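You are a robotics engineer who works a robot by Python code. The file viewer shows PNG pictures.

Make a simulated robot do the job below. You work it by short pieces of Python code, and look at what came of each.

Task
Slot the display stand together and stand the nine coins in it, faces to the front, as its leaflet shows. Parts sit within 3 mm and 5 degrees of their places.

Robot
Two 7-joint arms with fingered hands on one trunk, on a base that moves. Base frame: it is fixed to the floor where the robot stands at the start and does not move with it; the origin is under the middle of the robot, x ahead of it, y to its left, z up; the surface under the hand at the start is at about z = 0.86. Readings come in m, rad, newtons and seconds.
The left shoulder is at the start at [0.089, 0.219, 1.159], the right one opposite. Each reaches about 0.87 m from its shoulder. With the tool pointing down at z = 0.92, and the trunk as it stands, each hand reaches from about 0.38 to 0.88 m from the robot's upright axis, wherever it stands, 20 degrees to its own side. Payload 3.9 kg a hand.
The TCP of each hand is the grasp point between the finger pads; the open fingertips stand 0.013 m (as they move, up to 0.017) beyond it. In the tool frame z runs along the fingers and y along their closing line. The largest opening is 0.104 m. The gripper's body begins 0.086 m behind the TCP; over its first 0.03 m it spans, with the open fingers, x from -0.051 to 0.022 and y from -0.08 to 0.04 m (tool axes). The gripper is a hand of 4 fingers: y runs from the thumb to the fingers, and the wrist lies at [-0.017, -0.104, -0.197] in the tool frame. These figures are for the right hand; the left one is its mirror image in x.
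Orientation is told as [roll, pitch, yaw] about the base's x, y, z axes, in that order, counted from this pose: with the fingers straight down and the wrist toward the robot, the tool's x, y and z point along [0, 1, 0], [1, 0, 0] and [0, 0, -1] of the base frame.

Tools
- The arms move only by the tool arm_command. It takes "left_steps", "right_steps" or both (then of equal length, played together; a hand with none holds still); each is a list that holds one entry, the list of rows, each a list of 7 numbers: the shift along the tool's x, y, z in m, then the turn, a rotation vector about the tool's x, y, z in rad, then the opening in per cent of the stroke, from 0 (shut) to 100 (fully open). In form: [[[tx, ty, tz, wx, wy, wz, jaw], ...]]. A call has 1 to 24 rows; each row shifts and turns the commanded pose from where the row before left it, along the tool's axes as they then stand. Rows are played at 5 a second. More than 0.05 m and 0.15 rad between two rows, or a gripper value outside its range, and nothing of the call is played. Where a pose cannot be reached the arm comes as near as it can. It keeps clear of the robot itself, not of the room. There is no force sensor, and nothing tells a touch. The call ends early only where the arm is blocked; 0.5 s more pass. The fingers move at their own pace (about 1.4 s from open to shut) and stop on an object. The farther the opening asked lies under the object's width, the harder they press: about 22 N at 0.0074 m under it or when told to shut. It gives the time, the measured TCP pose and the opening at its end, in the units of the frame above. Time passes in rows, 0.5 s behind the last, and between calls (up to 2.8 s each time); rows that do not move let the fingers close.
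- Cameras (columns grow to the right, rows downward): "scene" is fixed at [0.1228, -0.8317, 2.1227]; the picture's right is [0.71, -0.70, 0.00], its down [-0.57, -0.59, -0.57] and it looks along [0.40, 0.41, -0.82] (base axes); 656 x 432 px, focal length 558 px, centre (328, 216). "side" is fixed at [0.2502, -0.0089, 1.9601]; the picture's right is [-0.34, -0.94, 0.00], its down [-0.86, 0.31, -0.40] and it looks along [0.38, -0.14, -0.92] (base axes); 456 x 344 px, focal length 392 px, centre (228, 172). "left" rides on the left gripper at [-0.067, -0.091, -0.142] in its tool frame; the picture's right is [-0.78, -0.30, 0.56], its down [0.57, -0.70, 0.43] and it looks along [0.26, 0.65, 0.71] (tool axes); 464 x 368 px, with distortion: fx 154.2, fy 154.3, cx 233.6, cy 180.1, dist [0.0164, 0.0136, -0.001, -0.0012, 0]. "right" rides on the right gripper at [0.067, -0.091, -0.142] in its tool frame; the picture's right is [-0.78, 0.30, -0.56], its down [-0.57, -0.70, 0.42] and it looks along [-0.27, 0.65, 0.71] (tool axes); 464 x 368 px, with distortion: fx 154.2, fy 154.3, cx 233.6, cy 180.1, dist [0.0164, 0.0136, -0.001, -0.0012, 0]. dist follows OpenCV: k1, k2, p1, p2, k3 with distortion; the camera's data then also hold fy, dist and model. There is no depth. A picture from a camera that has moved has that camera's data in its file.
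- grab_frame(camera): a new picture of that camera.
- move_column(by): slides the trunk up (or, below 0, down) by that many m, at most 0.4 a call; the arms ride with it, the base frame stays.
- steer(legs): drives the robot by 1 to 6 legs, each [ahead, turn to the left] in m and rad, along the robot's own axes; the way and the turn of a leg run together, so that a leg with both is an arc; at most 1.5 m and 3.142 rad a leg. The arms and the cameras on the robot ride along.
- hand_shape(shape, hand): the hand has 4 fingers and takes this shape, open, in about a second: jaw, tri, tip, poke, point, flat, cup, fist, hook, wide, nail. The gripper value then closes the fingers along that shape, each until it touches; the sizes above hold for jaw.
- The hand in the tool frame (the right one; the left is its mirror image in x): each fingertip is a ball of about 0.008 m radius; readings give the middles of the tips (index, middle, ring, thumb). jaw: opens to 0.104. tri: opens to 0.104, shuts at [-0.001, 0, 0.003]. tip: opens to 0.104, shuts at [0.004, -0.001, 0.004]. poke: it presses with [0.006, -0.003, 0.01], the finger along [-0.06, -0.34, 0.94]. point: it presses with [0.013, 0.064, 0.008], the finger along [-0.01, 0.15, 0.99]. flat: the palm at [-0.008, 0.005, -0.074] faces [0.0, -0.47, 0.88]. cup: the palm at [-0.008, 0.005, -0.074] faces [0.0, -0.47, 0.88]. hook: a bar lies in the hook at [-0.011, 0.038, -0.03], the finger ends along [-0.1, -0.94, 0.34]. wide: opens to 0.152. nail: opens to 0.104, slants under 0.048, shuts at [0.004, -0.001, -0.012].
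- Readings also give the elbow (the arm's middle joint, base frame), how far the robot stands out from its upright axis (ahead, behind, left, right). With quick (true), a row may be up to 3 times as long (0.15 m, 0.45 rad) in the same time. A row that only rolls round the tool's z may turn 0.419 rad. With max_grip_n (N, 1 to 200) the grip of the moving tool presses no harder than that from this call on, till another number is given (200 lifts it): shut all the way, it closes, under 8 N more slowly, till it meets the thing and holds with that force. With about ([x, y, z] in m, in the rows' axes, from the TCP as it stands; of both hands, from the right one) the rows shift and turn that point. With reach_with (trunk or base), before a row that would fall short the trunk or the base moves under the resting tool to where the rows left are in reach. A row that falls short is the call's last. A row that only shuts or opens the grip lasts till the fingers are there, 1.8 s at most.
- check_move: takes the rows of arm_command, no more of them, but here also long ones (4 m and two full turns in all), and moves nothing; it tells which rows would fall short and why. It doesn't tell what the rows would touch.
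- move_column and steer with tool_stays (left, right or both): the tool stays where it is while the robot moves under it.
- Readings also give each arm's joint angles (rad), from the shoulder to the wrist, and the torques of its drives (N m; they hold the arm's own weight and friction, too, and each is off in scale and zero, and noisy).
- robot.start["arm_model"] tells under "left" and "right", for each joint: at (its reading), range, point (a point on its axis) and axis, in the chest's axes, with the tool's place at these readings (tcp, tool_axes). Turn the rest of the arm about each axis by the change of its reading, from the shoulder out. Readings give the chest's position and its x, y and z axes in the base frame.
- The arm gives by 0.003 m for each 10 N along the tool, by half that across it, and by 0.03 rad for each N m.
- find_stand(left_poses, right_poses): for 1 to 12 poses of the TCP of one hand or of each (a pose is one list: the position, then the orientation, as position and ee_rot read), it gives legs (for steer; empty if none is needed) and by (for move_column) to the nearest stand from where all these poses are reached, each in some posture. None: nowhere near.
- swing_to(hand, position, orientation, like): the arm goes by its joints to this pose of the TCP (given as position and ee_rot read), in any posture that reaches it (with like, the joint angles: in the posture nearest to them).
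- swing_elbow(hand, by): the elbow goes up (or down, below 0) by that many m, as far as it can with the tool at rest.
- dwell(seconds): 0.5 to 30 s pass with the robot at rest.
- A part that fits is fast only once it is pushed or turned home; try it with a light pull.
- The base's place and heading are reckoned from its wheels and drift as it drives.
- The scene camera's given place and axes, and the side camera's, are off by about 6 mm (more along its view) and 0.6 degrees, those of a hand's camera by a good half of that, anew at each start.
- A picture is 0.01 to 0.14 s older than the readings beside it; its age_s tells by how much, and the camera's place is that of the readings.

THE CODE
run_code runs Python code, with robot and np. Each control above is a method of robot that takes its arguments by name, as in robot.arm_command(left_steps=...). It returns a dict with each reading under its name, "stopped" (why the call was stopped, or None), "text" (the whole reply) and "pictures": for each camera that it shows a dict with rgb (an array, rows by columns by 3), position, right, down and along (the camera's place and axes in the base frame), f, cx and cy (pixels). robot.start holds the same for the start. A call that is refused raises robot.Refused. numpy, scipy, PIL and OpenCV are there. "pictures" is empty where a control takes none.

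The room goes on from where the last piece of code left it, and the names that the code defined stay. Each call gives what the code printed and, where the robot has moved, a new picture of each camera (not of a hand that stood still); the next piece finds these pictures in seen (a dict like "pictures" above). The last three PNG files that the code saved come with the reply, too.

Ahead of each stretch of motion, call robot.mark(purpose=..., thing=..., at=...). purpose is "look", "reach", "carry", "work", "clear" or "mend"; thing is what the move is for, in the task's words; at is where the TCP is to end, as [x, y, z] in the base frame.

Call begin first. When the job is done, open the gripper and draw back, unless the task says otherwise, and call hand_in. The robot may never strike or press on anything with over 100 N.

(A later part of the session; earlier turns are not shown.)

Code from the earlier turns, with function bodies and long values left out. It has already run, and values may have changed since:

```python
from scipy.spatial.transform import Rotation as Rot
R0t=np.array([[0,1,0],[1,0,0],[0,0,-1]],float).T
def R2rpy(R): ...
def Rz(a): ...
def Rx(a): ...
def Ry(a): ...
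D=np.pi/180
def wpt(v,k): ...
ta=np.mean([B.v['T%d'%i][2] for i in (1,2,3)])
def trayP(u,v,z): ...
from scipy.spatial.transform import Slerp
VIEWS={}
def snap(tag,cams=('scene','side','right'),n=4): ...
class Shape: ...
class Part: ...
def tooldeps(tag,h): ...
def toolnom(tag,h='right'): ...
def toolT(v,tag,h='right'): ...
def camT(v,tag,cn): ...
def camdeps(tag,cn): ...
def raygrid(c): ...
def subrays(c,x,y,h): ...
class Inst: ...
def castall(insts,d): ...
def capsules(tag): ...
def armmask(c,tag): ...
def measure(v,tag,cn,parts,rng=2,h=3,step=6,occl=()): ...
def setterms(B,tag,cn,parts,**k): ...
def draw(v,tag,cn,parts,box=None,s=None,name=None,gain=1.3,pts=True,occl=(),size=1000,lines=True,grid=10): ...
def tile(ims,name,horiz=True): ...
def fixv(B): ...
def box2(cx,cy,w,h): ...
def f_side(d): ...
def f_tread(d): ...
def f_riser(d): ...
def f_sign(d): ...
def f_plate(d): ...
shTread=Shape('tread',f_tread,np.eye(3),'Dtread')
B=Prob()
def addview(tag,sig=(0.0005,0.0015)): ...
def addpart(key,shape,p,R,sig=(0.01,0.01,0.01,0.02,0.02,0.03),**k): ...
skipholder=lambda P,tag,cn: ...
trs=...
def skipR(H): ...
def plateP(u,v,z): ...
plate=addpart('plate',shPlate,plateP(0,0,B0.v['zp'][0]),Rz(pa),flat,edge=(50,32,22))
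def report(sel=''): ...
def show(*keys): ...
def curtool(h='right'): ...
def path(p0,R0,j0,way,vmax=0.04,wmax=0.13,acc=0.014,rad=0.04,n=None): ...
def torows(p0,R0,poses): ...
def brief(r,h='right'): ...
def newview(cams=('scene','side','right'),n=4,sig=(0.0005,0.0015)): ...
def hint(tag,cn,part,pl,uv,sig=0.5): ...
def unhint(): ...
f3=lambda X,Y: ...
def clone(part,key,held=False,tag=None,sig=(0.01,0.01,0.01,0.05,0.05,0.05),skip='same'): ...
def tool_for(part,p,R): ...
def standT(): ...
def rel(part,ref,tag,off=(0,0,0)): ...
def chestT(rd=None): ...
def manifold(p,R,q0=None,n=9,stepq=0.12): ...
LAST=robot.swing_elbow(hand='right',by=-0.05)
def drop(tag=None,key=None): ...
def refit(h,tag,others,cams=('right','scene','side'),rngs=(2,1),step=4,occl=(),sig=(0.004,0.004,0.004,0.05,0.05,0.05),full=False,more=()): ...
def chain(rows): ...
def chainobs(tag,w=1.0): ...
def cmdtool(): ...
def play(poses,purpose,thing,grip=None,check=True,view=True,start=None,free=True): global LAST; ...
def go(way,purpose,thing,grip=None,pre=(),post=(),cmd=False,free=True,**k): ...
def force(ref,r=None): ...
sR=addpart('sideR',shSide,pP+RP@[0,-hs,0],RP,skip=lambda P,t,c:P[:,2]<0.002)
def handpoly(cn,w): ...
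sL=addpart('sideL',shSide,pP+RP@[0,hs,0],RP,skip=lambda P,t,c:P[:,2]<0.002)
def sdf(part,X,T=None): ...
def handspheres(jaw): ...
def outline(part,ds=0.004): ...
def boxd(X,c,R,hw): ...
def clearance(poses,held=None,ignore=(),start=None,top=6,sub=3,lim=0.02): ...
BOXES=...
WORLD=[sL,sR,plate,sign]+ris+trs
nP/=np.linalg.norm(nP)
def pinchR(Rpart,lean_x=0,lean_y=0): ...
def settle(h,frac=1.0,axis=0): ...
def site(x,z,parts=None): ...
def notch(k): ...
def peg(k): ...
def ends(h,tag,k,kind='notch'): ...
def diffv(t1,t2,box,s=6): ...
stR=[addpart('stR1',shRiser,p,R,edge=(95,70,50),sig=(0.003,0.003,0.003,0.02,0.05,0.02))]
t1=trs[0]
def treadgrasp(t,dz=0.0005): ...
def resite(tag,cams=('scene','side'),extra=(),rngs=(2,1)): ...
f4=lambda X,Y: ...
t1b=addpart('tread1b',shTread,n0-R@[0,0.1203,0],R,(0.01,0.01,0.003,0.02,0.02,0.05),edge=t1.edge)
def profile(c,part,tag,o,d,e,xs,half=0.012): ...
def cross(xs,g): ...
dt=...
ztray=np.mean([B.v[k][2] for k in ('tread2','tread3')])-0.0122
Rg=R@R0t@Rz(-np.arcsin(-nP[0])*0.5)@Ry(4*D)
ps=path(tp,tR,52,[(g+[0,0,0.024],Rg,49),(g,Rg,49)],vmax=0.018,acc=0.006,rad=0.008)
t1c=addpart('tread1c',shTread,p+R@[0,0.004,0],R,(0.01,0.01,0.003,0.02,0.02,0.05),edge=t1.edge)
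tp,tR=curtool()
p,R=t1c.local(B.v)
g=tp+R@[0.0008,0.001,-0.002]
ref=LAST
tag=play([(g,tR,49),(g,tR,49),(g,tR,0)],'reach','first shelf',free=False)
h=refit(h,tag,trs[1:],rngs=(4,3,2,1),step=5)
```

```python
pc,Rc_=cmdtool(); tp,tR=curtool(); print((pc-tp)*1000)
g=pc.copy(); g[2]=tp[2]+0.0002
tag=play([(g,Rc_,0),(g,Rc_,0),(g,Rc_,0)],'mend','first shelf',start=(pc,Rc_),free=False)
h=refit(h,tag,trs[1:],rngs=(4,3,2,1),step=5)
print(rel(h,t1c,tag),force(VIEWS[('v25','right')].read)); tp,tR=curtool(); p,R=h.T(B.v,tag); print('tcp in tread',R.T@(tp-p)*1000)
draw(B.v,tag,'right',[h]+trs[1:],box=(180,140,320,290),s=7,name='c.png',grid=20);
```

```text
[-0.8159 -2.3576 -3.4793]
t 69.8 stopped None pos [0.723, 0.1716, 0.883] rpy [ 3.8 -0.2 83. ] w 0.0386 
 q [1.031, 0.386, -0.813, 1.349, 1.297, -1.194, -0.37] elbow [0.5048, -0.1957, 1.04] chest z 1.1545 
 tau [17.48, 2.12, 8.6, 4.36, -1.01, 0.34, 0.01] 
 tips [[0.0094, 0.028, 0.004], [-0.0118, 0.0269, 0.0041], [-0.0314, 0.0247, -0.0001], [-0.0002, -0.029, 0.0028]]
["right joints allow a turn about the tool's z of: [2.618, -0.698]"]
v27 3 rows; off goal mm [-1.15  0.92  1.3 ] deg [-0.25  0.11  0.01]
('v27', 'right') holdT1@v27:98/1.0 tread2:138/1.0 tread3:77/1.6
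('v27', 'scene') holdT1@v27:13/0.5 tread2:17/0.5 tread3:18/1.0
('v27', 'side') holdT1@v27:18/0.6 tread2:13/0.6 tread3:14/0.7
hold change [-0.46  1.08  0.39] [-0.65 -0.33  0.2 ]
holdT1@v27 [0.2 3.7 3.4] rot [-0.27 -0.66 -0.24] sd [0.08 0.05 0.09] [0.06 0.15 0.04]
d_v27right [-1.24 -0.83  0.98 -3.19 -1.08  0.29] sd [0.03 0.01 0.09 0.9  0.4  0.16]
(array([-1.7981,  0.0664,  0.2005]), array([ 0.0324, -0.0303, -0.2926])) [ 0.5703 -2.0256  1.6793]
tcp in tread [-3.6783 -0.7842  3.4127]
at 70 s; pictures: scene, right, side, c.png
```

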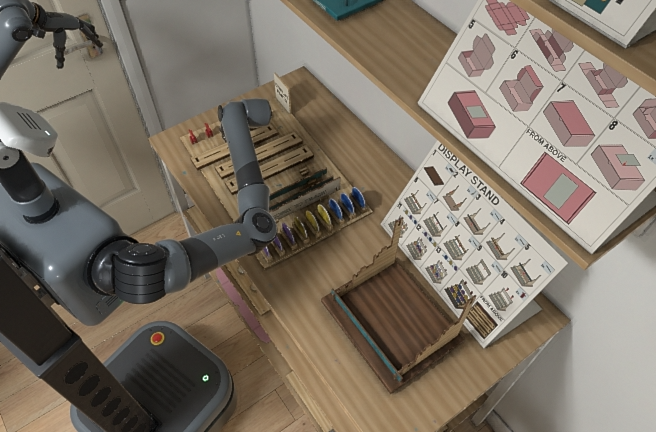

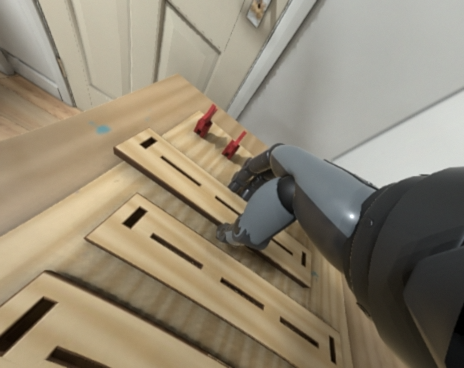

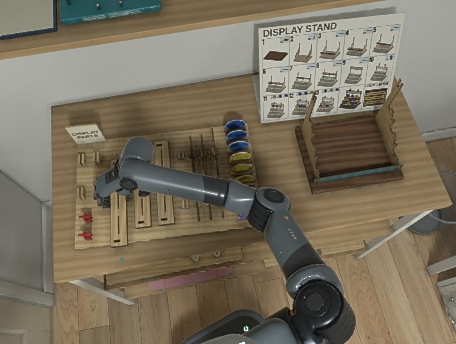

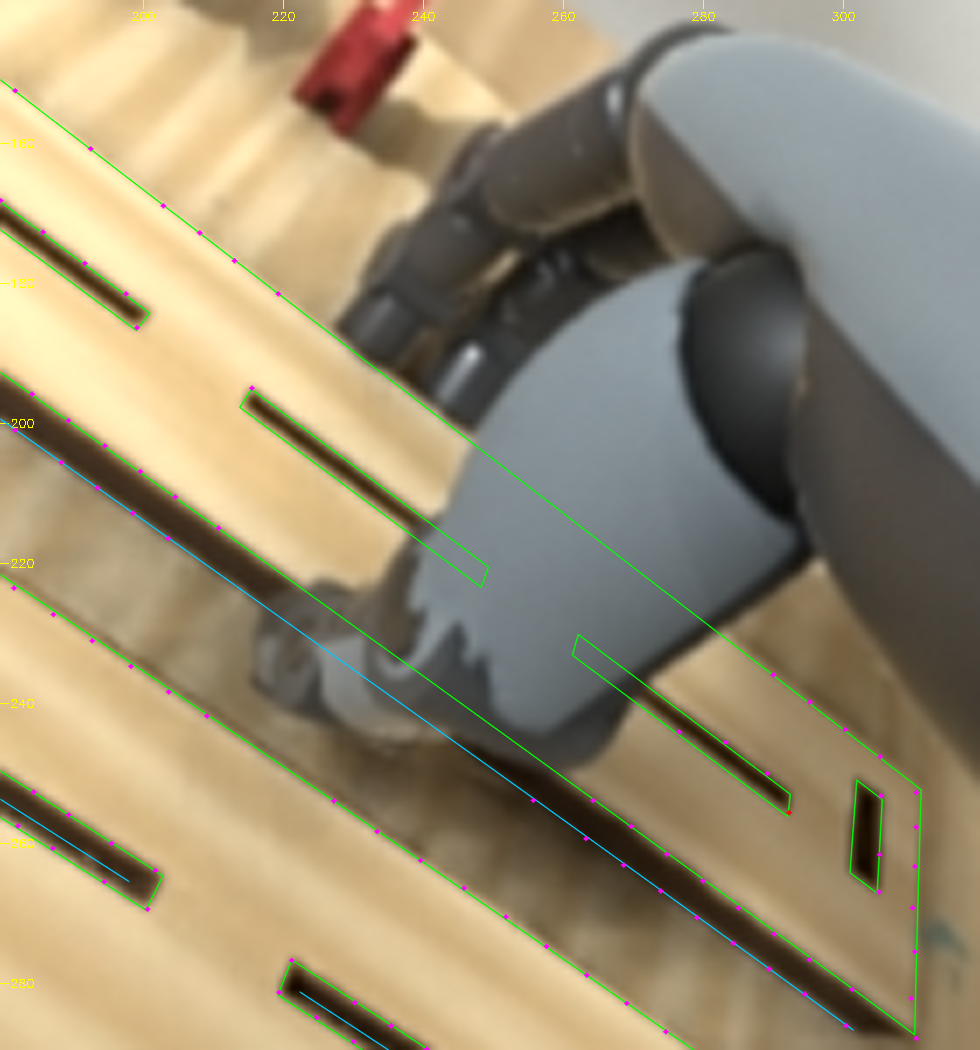

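```python
tp,tR=curtool()
tag=go([(tp+[0,0,0.022],tR,0)],'carry','first shelf',vmax=0.008,acc=0.004,post=[(tp+[0,0,0.022],tR,0)])
h=refit(h,tag,trs[1:],rngs=(4,3,2,1),step=5,sig=(0.004,0.004,0.004,0.1,0.1,0.1))
print(rel(h,t1c,tag)); tp,tR=curtool(); p,R=h.T(B.v,tag); print('tcp in tread',R.T@(tp-p)*1000)
draw(B.v,tag,'right',[h]+trs[1:],box=(100,90,330,310),s=5,name='c.png',grid=20);
```

```text
t 71.2 stopped None pos [0.7234, 0.1705, 0.9055] rpy [ 3.8 -0.2 83. ] w 0.0374 
 q [1.056, 0.398, -0.792, 1.37, 1.309, -1.229, -0.349] elbow [0.5093, -0.2004, 1.0464] chest z 1.1545 
 tau [17.95, 2.33, 9.6, 4.91, -0.56, 0.48, -0.02] 
 tips [[0.0094, 0.028, 0.004], [-0.0118, 0.0269, 0.0041], [-0.0314, 0.0247, -0.0001], [-0.0002, -0.029, 0.0028]]
["right joints allow a turn about the tool's z of: [2.618, -0.698]"]
v28 6 rows; off goal mm [0.88 0.15 0.14] deg [-0.08  0.04 -0.01]
('v28', 'right') holdT1@v28:85/1.1 tread2:136/1.1 tread3:85/0.9
('v28', 'scene') holdT1@v28:13/0.6 tread2:17/0.5 tread3:19/1.0
('v28', 'side') holdT1@v28:18/0.5 tread2:16/0.6 tread3:17/0.6
hold change [0.1  0.12 0.03] [ 0.24 -0.34  0.03]
holdT1@v28 [0.3 3.8 3.5] rot [-0.36  0.21 -0.01] sd [0.08 0.07 0.1 ] [0.07 0.18 0.04]
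d_v28right [ 0.09 -0.44 -0.17  0.37 -0.76  0.04] sd [0.04 0.03 0.1  0.98 0.46 0.17]
(array([-1.7773, -0.623 , 22.4756]), array([-0.3476,  0.2915, -0.312 ]))
tcp in tread [-3.8016 -0.9193  3.4203]
at 71 s; pictures: scene, right, side, c.png
```

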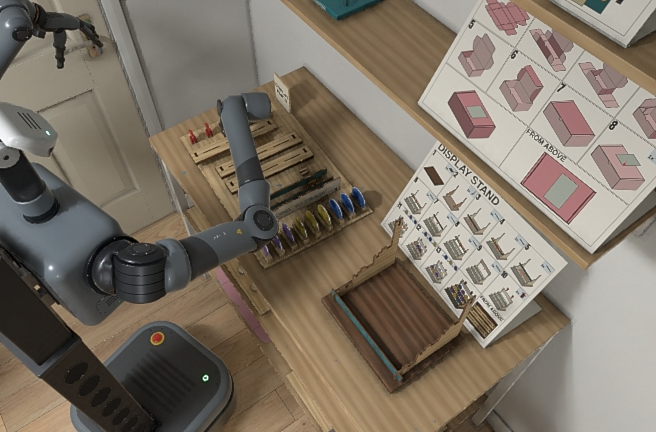

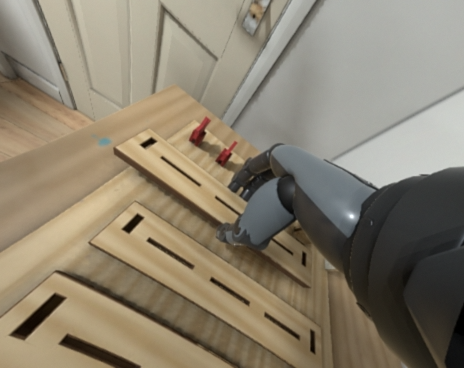

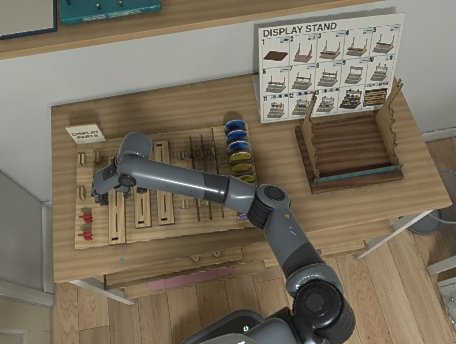

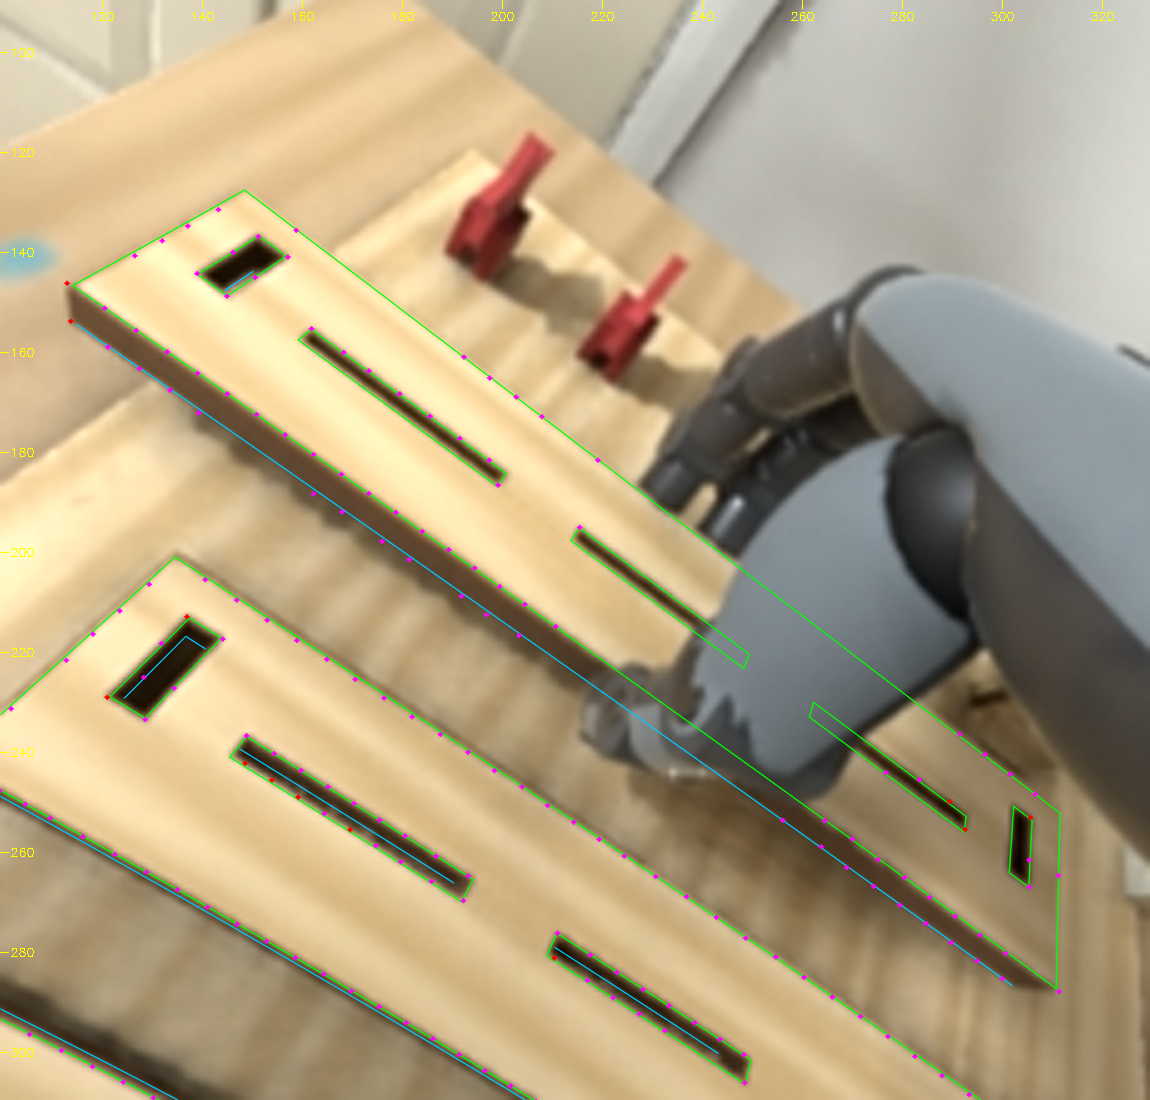

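```python
c,Rc,_=peg(0); T=0.0125
g,Rg=tool_for(h,c+[0,0,T+0.0111+0.010],Rc); print(g,R2rpy(Rg)/D)
tp,tR=cmdtool()
mid=Slerp([0,1],Rot.from_matrix([tR,Rg]))
way=[(tp+[-0.005,-0.03,0.085],tR,0),(np.array([0.64,-0.24,1.005]),mid(0.6).as_matrix(),0),(g+Rc@[-0.025,0.02,0.055],Rg,0),(g,Rg,0)]
ps=path(tp,tR,0,way,vmax=0.045,acc=0.011,rad=[0.04,0.08,0.035,0]); print(len(ps))
clearance([(a,b,38) for a,b,_ in ps],held=h,top=8,lim=0.019)
tag=play(ps+[ps[-1]],'carry','first shelf',start=(tp,tR))
h=refit(h,tag,[sL,sR],rngs=(4,3,2,1),step=4,occl=[plate]+stR,full=True); ends(h,tag,0,'peg')
draw(B.v,tag,'right',[h,sL,sR],box=(90,60,370,330),s=5,name='a.png',grid=20,occl=stR);
```

```text
[ 0.5761 -0.5194  0.942 ] [ 4.098  -0.4498 -4.4683]
22
clear: load-sideR 13.4@21.0; load-sideL 13.6@21.0
t 76.0 stopped None pos [0.5764, -0.5216, 0.9416] rpy [ 3.8 -0.2 -4.1] w 0.037 
 q [-0.466, 0.853, 0.833, 2.063, 1.147, -1.408, 0.054] elbow [0.1652, -0.44, 0.9911] chest z 1.145 
 tau [2.84, 8.87, 9.22, 5.17, -1.08, 0.64, 0.1] 
 tips [[0.0094, 0.028, 0.004], [-0.0118, 0.0269, 0.0041], [-0.0321, 0.0256, 0.0004], [-0.0011, -0.0288, 0.0033]]
["right joints allow a turn about the tool's z of: [2.618, -3.142]"]
v29 23 rows; off goal mm [ 0.41 -1.92  0.75] deg [0.01 0.12 0.29]
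('v29', 'right') holdT1@v29:131/0.9 sideL:73/0.6 sideR:36/0.6
('v29', 'scene') holdT1@v29:30/1.3 sideL:25/0.5 sideR:24/0.7
('v29', 'side') holdT1@v29:27/0.6 sideL:17/0.7 sideR:14/1.3
hold change [-0.7   0.68  0.5 ] [-1.22  0.08 -0.79]
holdT1@v29 [-0.4  4.5  4. ] rot [ 0.16 -1.3   0.69] sd [0.19 0.21 0.47] [0.06 0.14 0.04]
d_v29right [ 0.96 -0.62  0.25 -0.28 -0.35 -0.03] sd [0.22 0.22 0.18 0.84 0.65 0.64]
L [-0.99 -1.06 20.76] R [ 3.15 -1.61 20.09] rot [ 0.13 -1.2   0.98]
at 76 s; pictures: scene, right, side, a.png
```

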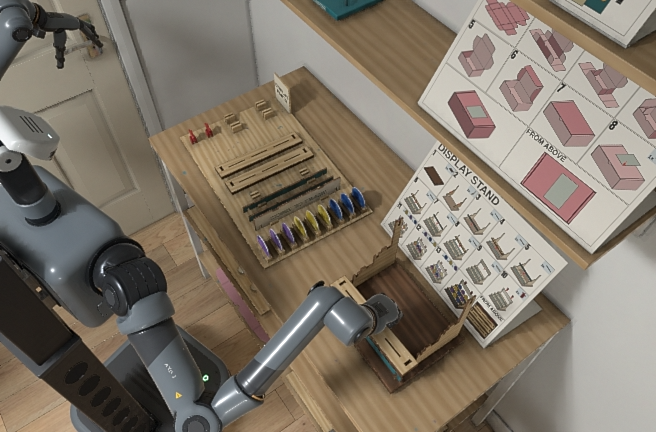

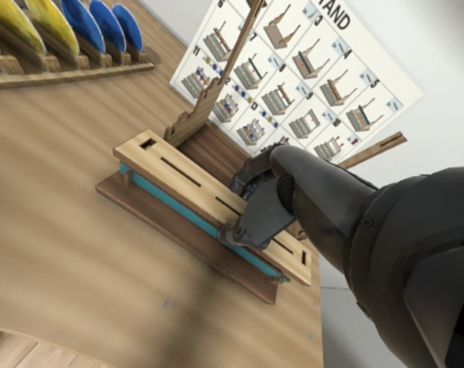

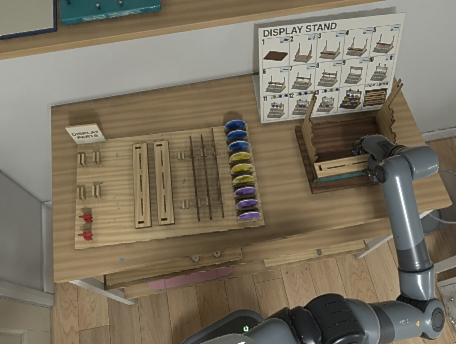

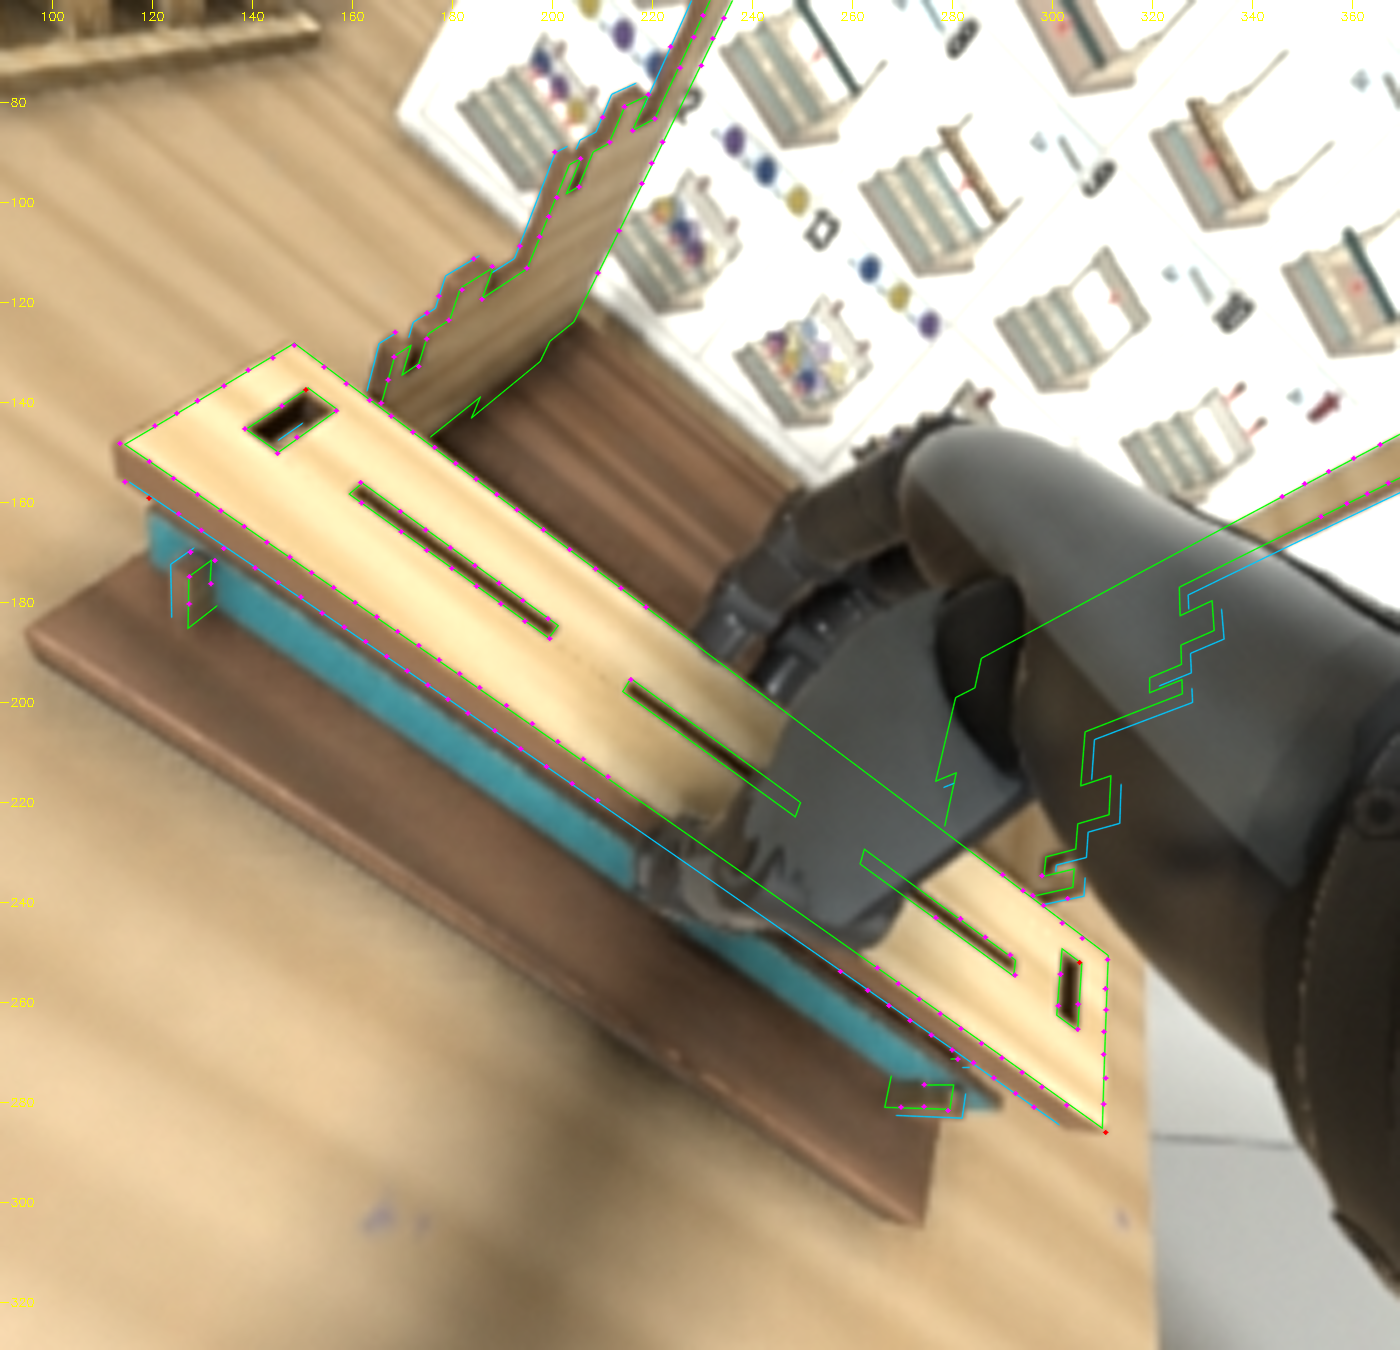

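```python
c,Rc,_=peg(0); T=B.v['Dtread'][10]; print(T)
g,Rg=tool_for(h,c+[0,0,T+0.0111+0.002],Rc)
tag=go([(g,Rg,0)],'carry','first shelf',vmax=0.004,wmax=0.02,acc=0.003)
h=refit(h,tag,[sL,sR],step=4,occl=[plate]+stR); ends(h,tag,0,'peg');
```

```text
0.012909424720339386
t 77.1 stopped None pos [0.5749, -0.5188, 0.9343] rpy [ 3.8  0.4 -5.2] w 0.037 
 q [-0.471, 0.846, 0.815, 2.068, 1.124, -1.403, 0.075] elbow [0.1655, -0.4413, 0.9886] chest z 1.145 
 tau [2.24, 8.67, 9.26, 4.95, -1.01, 0.58, 0.01] 
 tips [[0.0094, 0.028, 0.004], [-0.0118, 0.0269, 0.0041], [-0.0317, 0.0263, 0.0011], [-0.0011, -0.0288, 0.0033]]
["right joints allow a turn about the tool's z of: [2.618, -3.142]"]
v30 3 rows; off goal mm [-1.76 -0.27 -1.96] deg [-0.02 -0.44 -0.03]
('v30', 'right') holdT1@v30:130/1.0 sideL:79/0.7 sideR:39/0.5
('v30', 'scene') holdT1@v30:28/1.3 sideL:26/0.6 sideR:23/0.8
('v30', 'side') holdT1@v30:27/0.6 sideL:18/0.7 sideR:15/1.2
hold change [-0.29 -0.02 -0.12] [ 0.21  0.27 -0.49]
holdT1@v30 [-0.7  4.5  3.8] rot [0.26 0.19 0.5 ] sd [0.07 0.05 0.07] [0.06 0.13 0.03]
d_v30right [ 0.    1.19 -1.4  -2.14 -1.37  0.99] sd [0.07 0.06 0.11 0.62 0.48 0.54]
L [-1.21 -0.54 13.26] R [ 0.51 -1.12 12.09] rot [ 0.25 -0.37  0.4 ]
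at 77 s; pictures: scene, right, side
```

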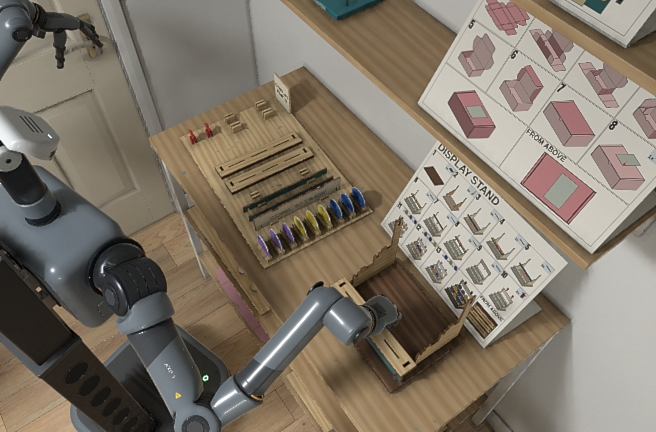

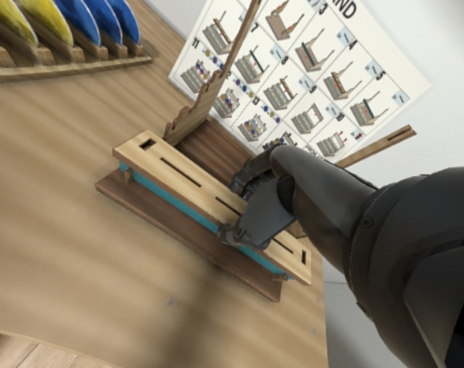

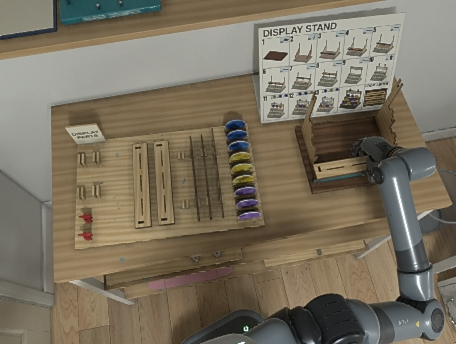

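```python
g,Rg=tool_for(h,c+[0,0,T+0.006],Rc@Rz(-0.12*D))
ref=LAST
tag=play([(g+[0,0,z],Rg,0) for z in (0.0065,0.005,0.003,0.001,0)],'carry','first shelf',free=False)
h=refit(h,tag,[sL,sR],rngs=(3,2,1),step=4,occl=[plate]+stR); ends(h,tag,0,'peg'); print(force(ref))
```

```text
t 78.4 stopped None pos [0.576, -0.518, 0.9272] rpy [ 3.7  1.  -5.8] w 0.037 
 q [-0.471, 0.846, 0.792, 2.065, 1.103, -1.396, 0.093] elbow [0.1642, -0.4399, 0.987] chest z 1.145 
 tau [2.49, 8.35, 9.32, 4.5, -1.01, 0.58, -0.03] 
 tips [[0.0094, 0.028, 0.004], [-0.0118, 0.0269, 0.0041], [-0.0317, 0.0263, 0.0011], [-0.0011, -0.0288, 0.0033]]
["right joints allow a turn about the tool's z of: [2.618, -3.142]"]
v31 5 rows; off goal mm [ 0.44 -1.07  0.46] deg [ 0.05  0.29 -0.15]
('v31', 'right') holdT1@v31:129/1.0 sideL:80/0.9 sideR:48/0.7
('v31', 'scene') holdT1@v31:29/0.9 sideL:25/0.7 sideR:24/1.7
('v31', 'side') holdT1@v31:26/0.7 sideL:19/0.9 sideR:14/2.7
hold change [0.47 0.15 0.09] [-0.23  1.15  0.27]
holdT1@v31 [-0.2  4.6  3.9] rot [ 1.16 -0.13 -0.3 ] sd [0.07 0.05 0.08] [0.06 0.13 0.04]
d_v31right [ 0.67  0.07  0.56 -3.61  5.2   0.09] sd [0.07 0.06 0.09 0.53 0.47 0.53]
L [1.99 0.78 9.03] R [-0.49  0.29  2.73] rot [ 1.46 -0.02 -0.59]
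[ 0.342  -0.3024 -0.6135]
at 78 s; pictures: scene, right, side
```

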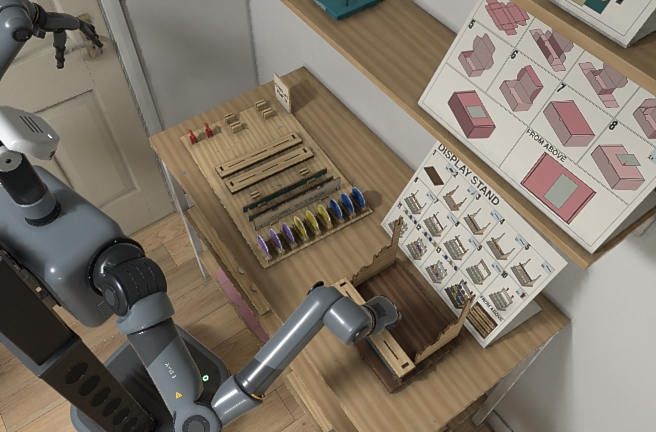

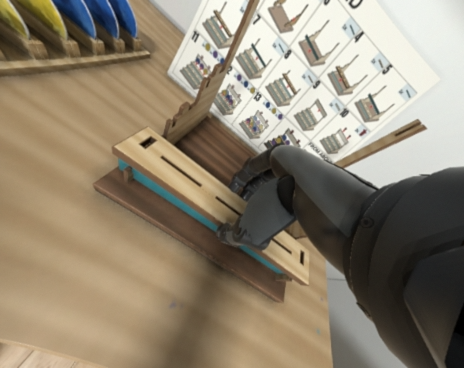

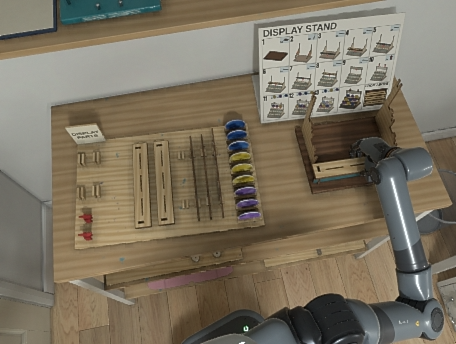

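```python
def resite2(tag,h=None,extra=(),cams=('right','scene','side'),rngs=(2,1),commit=True):
    """new instances of both sides for this view; the hand's pose and hold are refitted with them"""
    global sL,sR
    sg=(0.0008,0.0006,0.0003,0.03,0.002,0.004)
    drop(tag,sL.key); drop(tag,sR.key)
    a,b=clone(sL,'sideL@'+tag+'x'*(sL.key.count(tag)),sig=sg),clone(sR,'sideR@'+tag+'x'*(sR.key.count(tag)),sig=sg)
    for rng in rngs:
        for cn in cams: setterms(B,tag,cn,[a,b]+([h] if h else []),rng=rng,step=4,occl=[plate]+list(extra))
        B.solve(free=[a.key,b.key,'d_'+tag+'right']+([h.key] if h else []))
    for x,y in ((a,sL),(b,sR)): print(y.key,'moved',*[q.round(2) for q in rel(x,y,tag)],'lean',rel(x,plate,tag)[1].round(2))
    WORLD.remove(sL); WORLD.remove(sR); sL,sR=a,b; WORLD.extend([a,b]); report(tag+'|')
resite2(tag,h,stR); ends(h,tag,0,'peg'); show('d_'+tag+'right',h.key)
ims=[draw(B.v,tag,'right',[h,sL,sR],box=(108,118,178,188),s=10,pts=False,lines=l,occl=stR) for l in (True,False)]
ims2=[draw(B.v,tag,'right',[h,sL,sR],box=(260,225,330,295),s=10,pts=False,lines=l,occl=stR) for l in (True,False)]
tile(ims,'a.png'); tile(ims2,'b.png')
tile([draw(B.v,tag,'scene',[h,sL,sR],box=(325,272,375,322),s=12,pts=False,lines=False),draw(B.v,tag,'side',[h,sL,sR],box=(300,145,350,195),s=12,pts=False,lines=False)],'c.png')
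```

```text
sideL moved [ 0.08 -0.24 -0.1 ] [-0.37  0.01  0.05] lean [-0.5   0.01  0.08]
sideR moved [0.28 0.14 0.21] [-0.48  0.09 -0.04] lean [-0.62 -0.01 -0.09]
('v31', 'right') sideL@v31:80/0.7 sideR@v31:48/0.6 holdT1@v31:128/0.9
('v31', 'scene') sideL@v31:25/0.5 sideR@v31:25/0.4 holdT1@v31:29/1.0
('v31', 'side') sideL@v31:18/0.6 sideR@v31:15/0.9 holdT1@v31:26/0.6
L [1.93 0.89 8.98] R [-0.3  -0.12  2.79] rot [ 1.35  0.32 -0.53]
d_v31right [ 0.98  0.64  0.64  0.19  0.51 -0.5 ] sd [0.09 0.09 0.18 1.06 0.83 0.63]
holdT1@v31 [-0.5  4.4  3.7] rot [ 1.32  0.02 -0.23] sd [0.07 0.05 0.08] [0.06 0.13 0.04]
at 78 s; pictures: a.png, b.png, c.png
```

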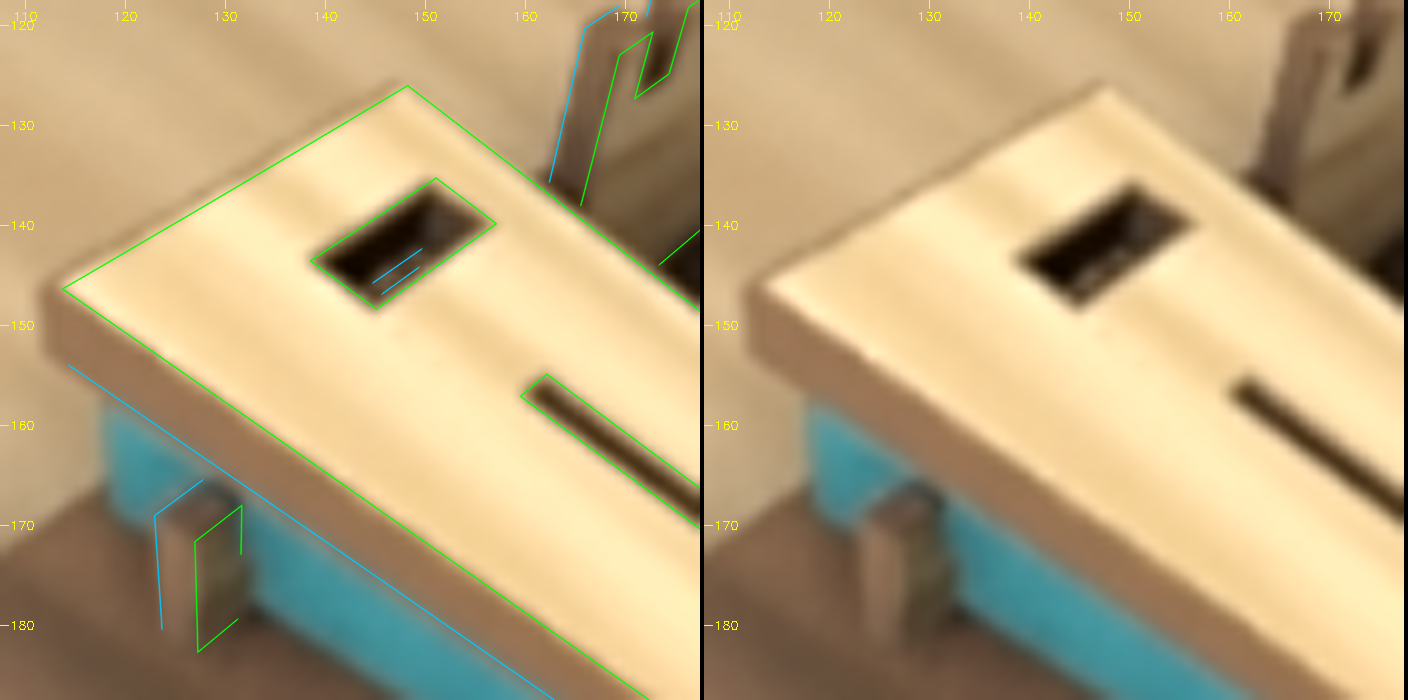

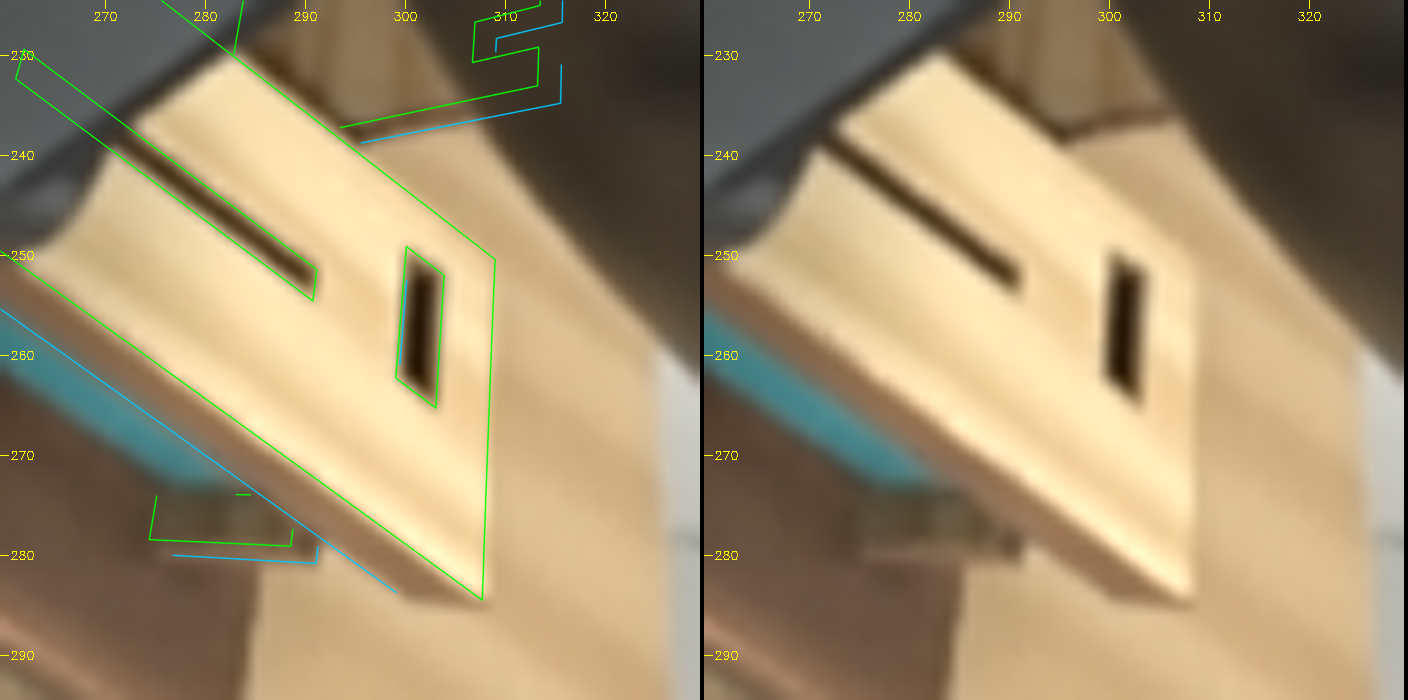

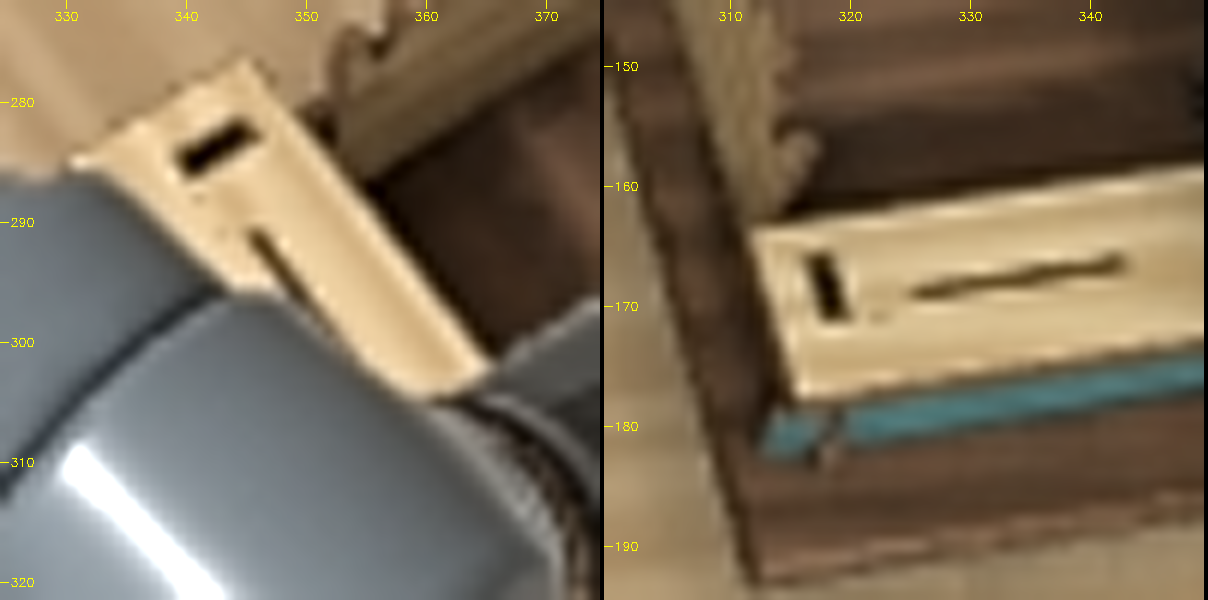

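```python
c,Rc,_=peg(0)
g,Rg=tool_for(h,c+[0,0,T+0.0045],Rc)
tp,tR=curtool(); p,R=h.T(B.v,tag)
g1,Rg1=tool_for(h,c+[0,0,T+0.006],Rc@Rx(1.3*D))
tag=play([(g1,Rg1,0),(g1,Rg1,0),(g+[0,0,0.0008],Slerp([0,1],Rot.from_matrix([Rg1,Rg]))(0.5).as_matrix(),0),(g,Rg,0)],'carry','first shelf',free=False)
h=refit(h,tag,[sL,sR],rngs=(3,2,1),step=4,occl=[plate]+stR); resite2(tag,h,stR); ends(h,tag,0,'peg'); print(force(ref))
```

```text
t 79.5 stopped None pos [0.5746, -0.5187, 0.9258] rpy [ 2.7  1.  -5.3] w 0.037 
 q [-0.478, 0.845, 0.791, 2.073, 1.094, -1.391, 0.079] elbow [0.1628, -0.4385, 0.9905] chest z 1.145 
 tau [2.37, 8.81, 9.25, 4.52, -1.26, 0.47, 0.15] 
 tips [[0.0094, 0.028, 0.004], [-0.0106, 0.028, 0.0055], [-0.0317, 0.0263, 0.0011], [0.0001, -0.0294, 0.0032]]
["right joints allow a turn about the tool's z of: [2.618, -3.142]"]
v32 4 rows; off goal mm [ 0.67 -0.33 -0.25] deg [0.43 0.24 0.1 ]
('v32', 'right') holdT1@v32:130/1.2 sideL@v31:76/0.7 sideR@v31:44/0.7
('v32', 'scene') holdT1@v32:26/1.6 sideL@v31:25/1.0 sideR@v31:24/1.3
('v32', 'side') holdT1@v32:27/0.9 sideL@v31:18/1.7 sideR@v31:15/2.1
hold change [-0.07 -0.28 -0.23] [ 0.68 -0.61  0.38]
holdT1@v32 [-0.5  4.2  3.5] rot [-0.67  0.64 -0.34] sd [0.07 0.05 0.08] [0.06 0.13 0.03]
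d_v32right [ 0.53 -0.4  -0.83  4.56 -5.04 -0.17] sd [0.07 0.07 0.12 0.64 0.48 0.55]
sideL@v31 moved [0.04 0.06 0.01] [ 0.34 -0.08 -0.02] lean [-0.16 -0.07  0.06]
sideR@v31 moved [-0.69  0.2   0.03] [ 0.45 -0.07 -0.17] lean [-0.17 -0.08 -0.26]
('v32', 'right') sideL@v32:76/0.6 sideR@v32:44/0.5 holdT1@v32:131/1.1
('v32', 'scene') sideL@v32:26/0.6 sideR@v32:23/0.5 holdT1@v32:27/1.3
('v32', 'side') sideL@v32:18/0.7 sideR@v32:16/0.6 holdT1@v32:27/0.6
L [0.34 0.52 4.26] R [-0.41 -0.87  5.92] rot [-0.53  0.61 -0.18]
[-0.3726 -0.7739  0.0278]
at 79 s; pictures: scene, side
```

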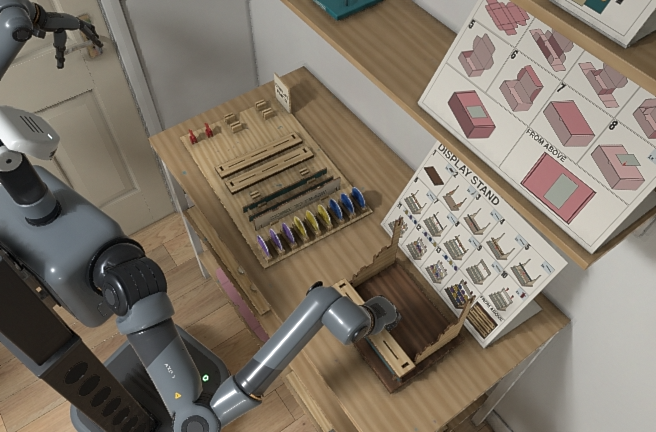

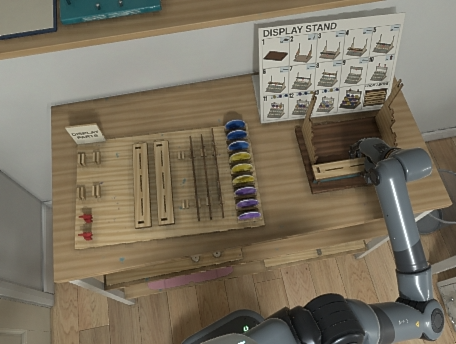

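```python
c,Rc,_=peg(0)
g,Rg=tool_for(h,c+[0,0,0.0122],Rc)
ps=[(g+[0,0,z],Rg,0) for z in (0.0035,0.001,-0.001,-0.002,-0.001)]+[(g+[0,0,-0.001],Rg,54)]
tag=play(ps,'work','first shelf')
stT=[addpart('stT1',shTread,c+[0,0,0.0122],Rc,edge=(100,70,45),sig=(0.003,0.003,0.003,0.02,0.03,0.02))]; WORLD.append(stT[0])
for rng in (3,2,1):
    for cn in ('right','scene','side'): setterms(B,tag,cn,[sL,sR,stT[0]],rng=rng,step=5,occl=[plate]+stR)
    B.solve(free=['d_'+tag+'right','stT1'])
resite2(tag,stT[0],stR); ends(stT[0],tag,0,'peg')
draw(B.v,tag,'right',[stT[0],sL,sR],box=(90,60,370,330),s=4,name='a.png',grid=20,occl=stR,pts=False,lines=False);
```

```text
t 81.8 stopped None pos [0.5745, -0.5182, 0.9186] rpy [ 2.8  0.3 -5.3] w 0.0569 
 q [-0.485, 0.824, 0.782, 2.079, 1.08, -1.368, 0.072] elbow [0.1611, -0.4338, 0.9832] chest z 1.145 
 tau [2.8, 8.74, 8.95, 4.97, -0.95, 0.46, 0.03] 
 tips [[0.0101, 0.0359, 0.0041], [-0.0109, 0.035, 0.004], [-0.0328, 0.0368, 0.0009], [-0.0017, -0.0373, 0.0033]]
["right joints allow a turn about the tool's z of: [2.618, -3.142]"]
v33 6 rows; off goal mm [-0.79  1.22 -0.64] deg [-0.27 -0.05 -0.19]
sideL@v32 moved [-0.19 -0.15  0.03] [-0.07  0.03  0.02] lean [-0.23 -0.04  0.09]
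sideR@v32 moved [ 0.21  0.02 -0.23] [ 0.01  0.   -0.  ] lean [-0.15 -0.07 -0.26]
('v33', 'right') sideL@v33:76/0.6 sideR@v33:52/0.5 stT1:128/0.9
('v33', 'scene') sideL@v33:26/0.6 sideR@v33:23/0.6 stT1:30/0.8
('v33', 'side') sideL@v33:19/0.5 sideR@v33:17/0.6 stT1:27/0.6
L [0.82 1.04 0.22] R [-0.35 -0.52  0.48] rot [-0.13 -1.05 -0.28]
at 82 s; pictures: scene, right, side, a.png
```

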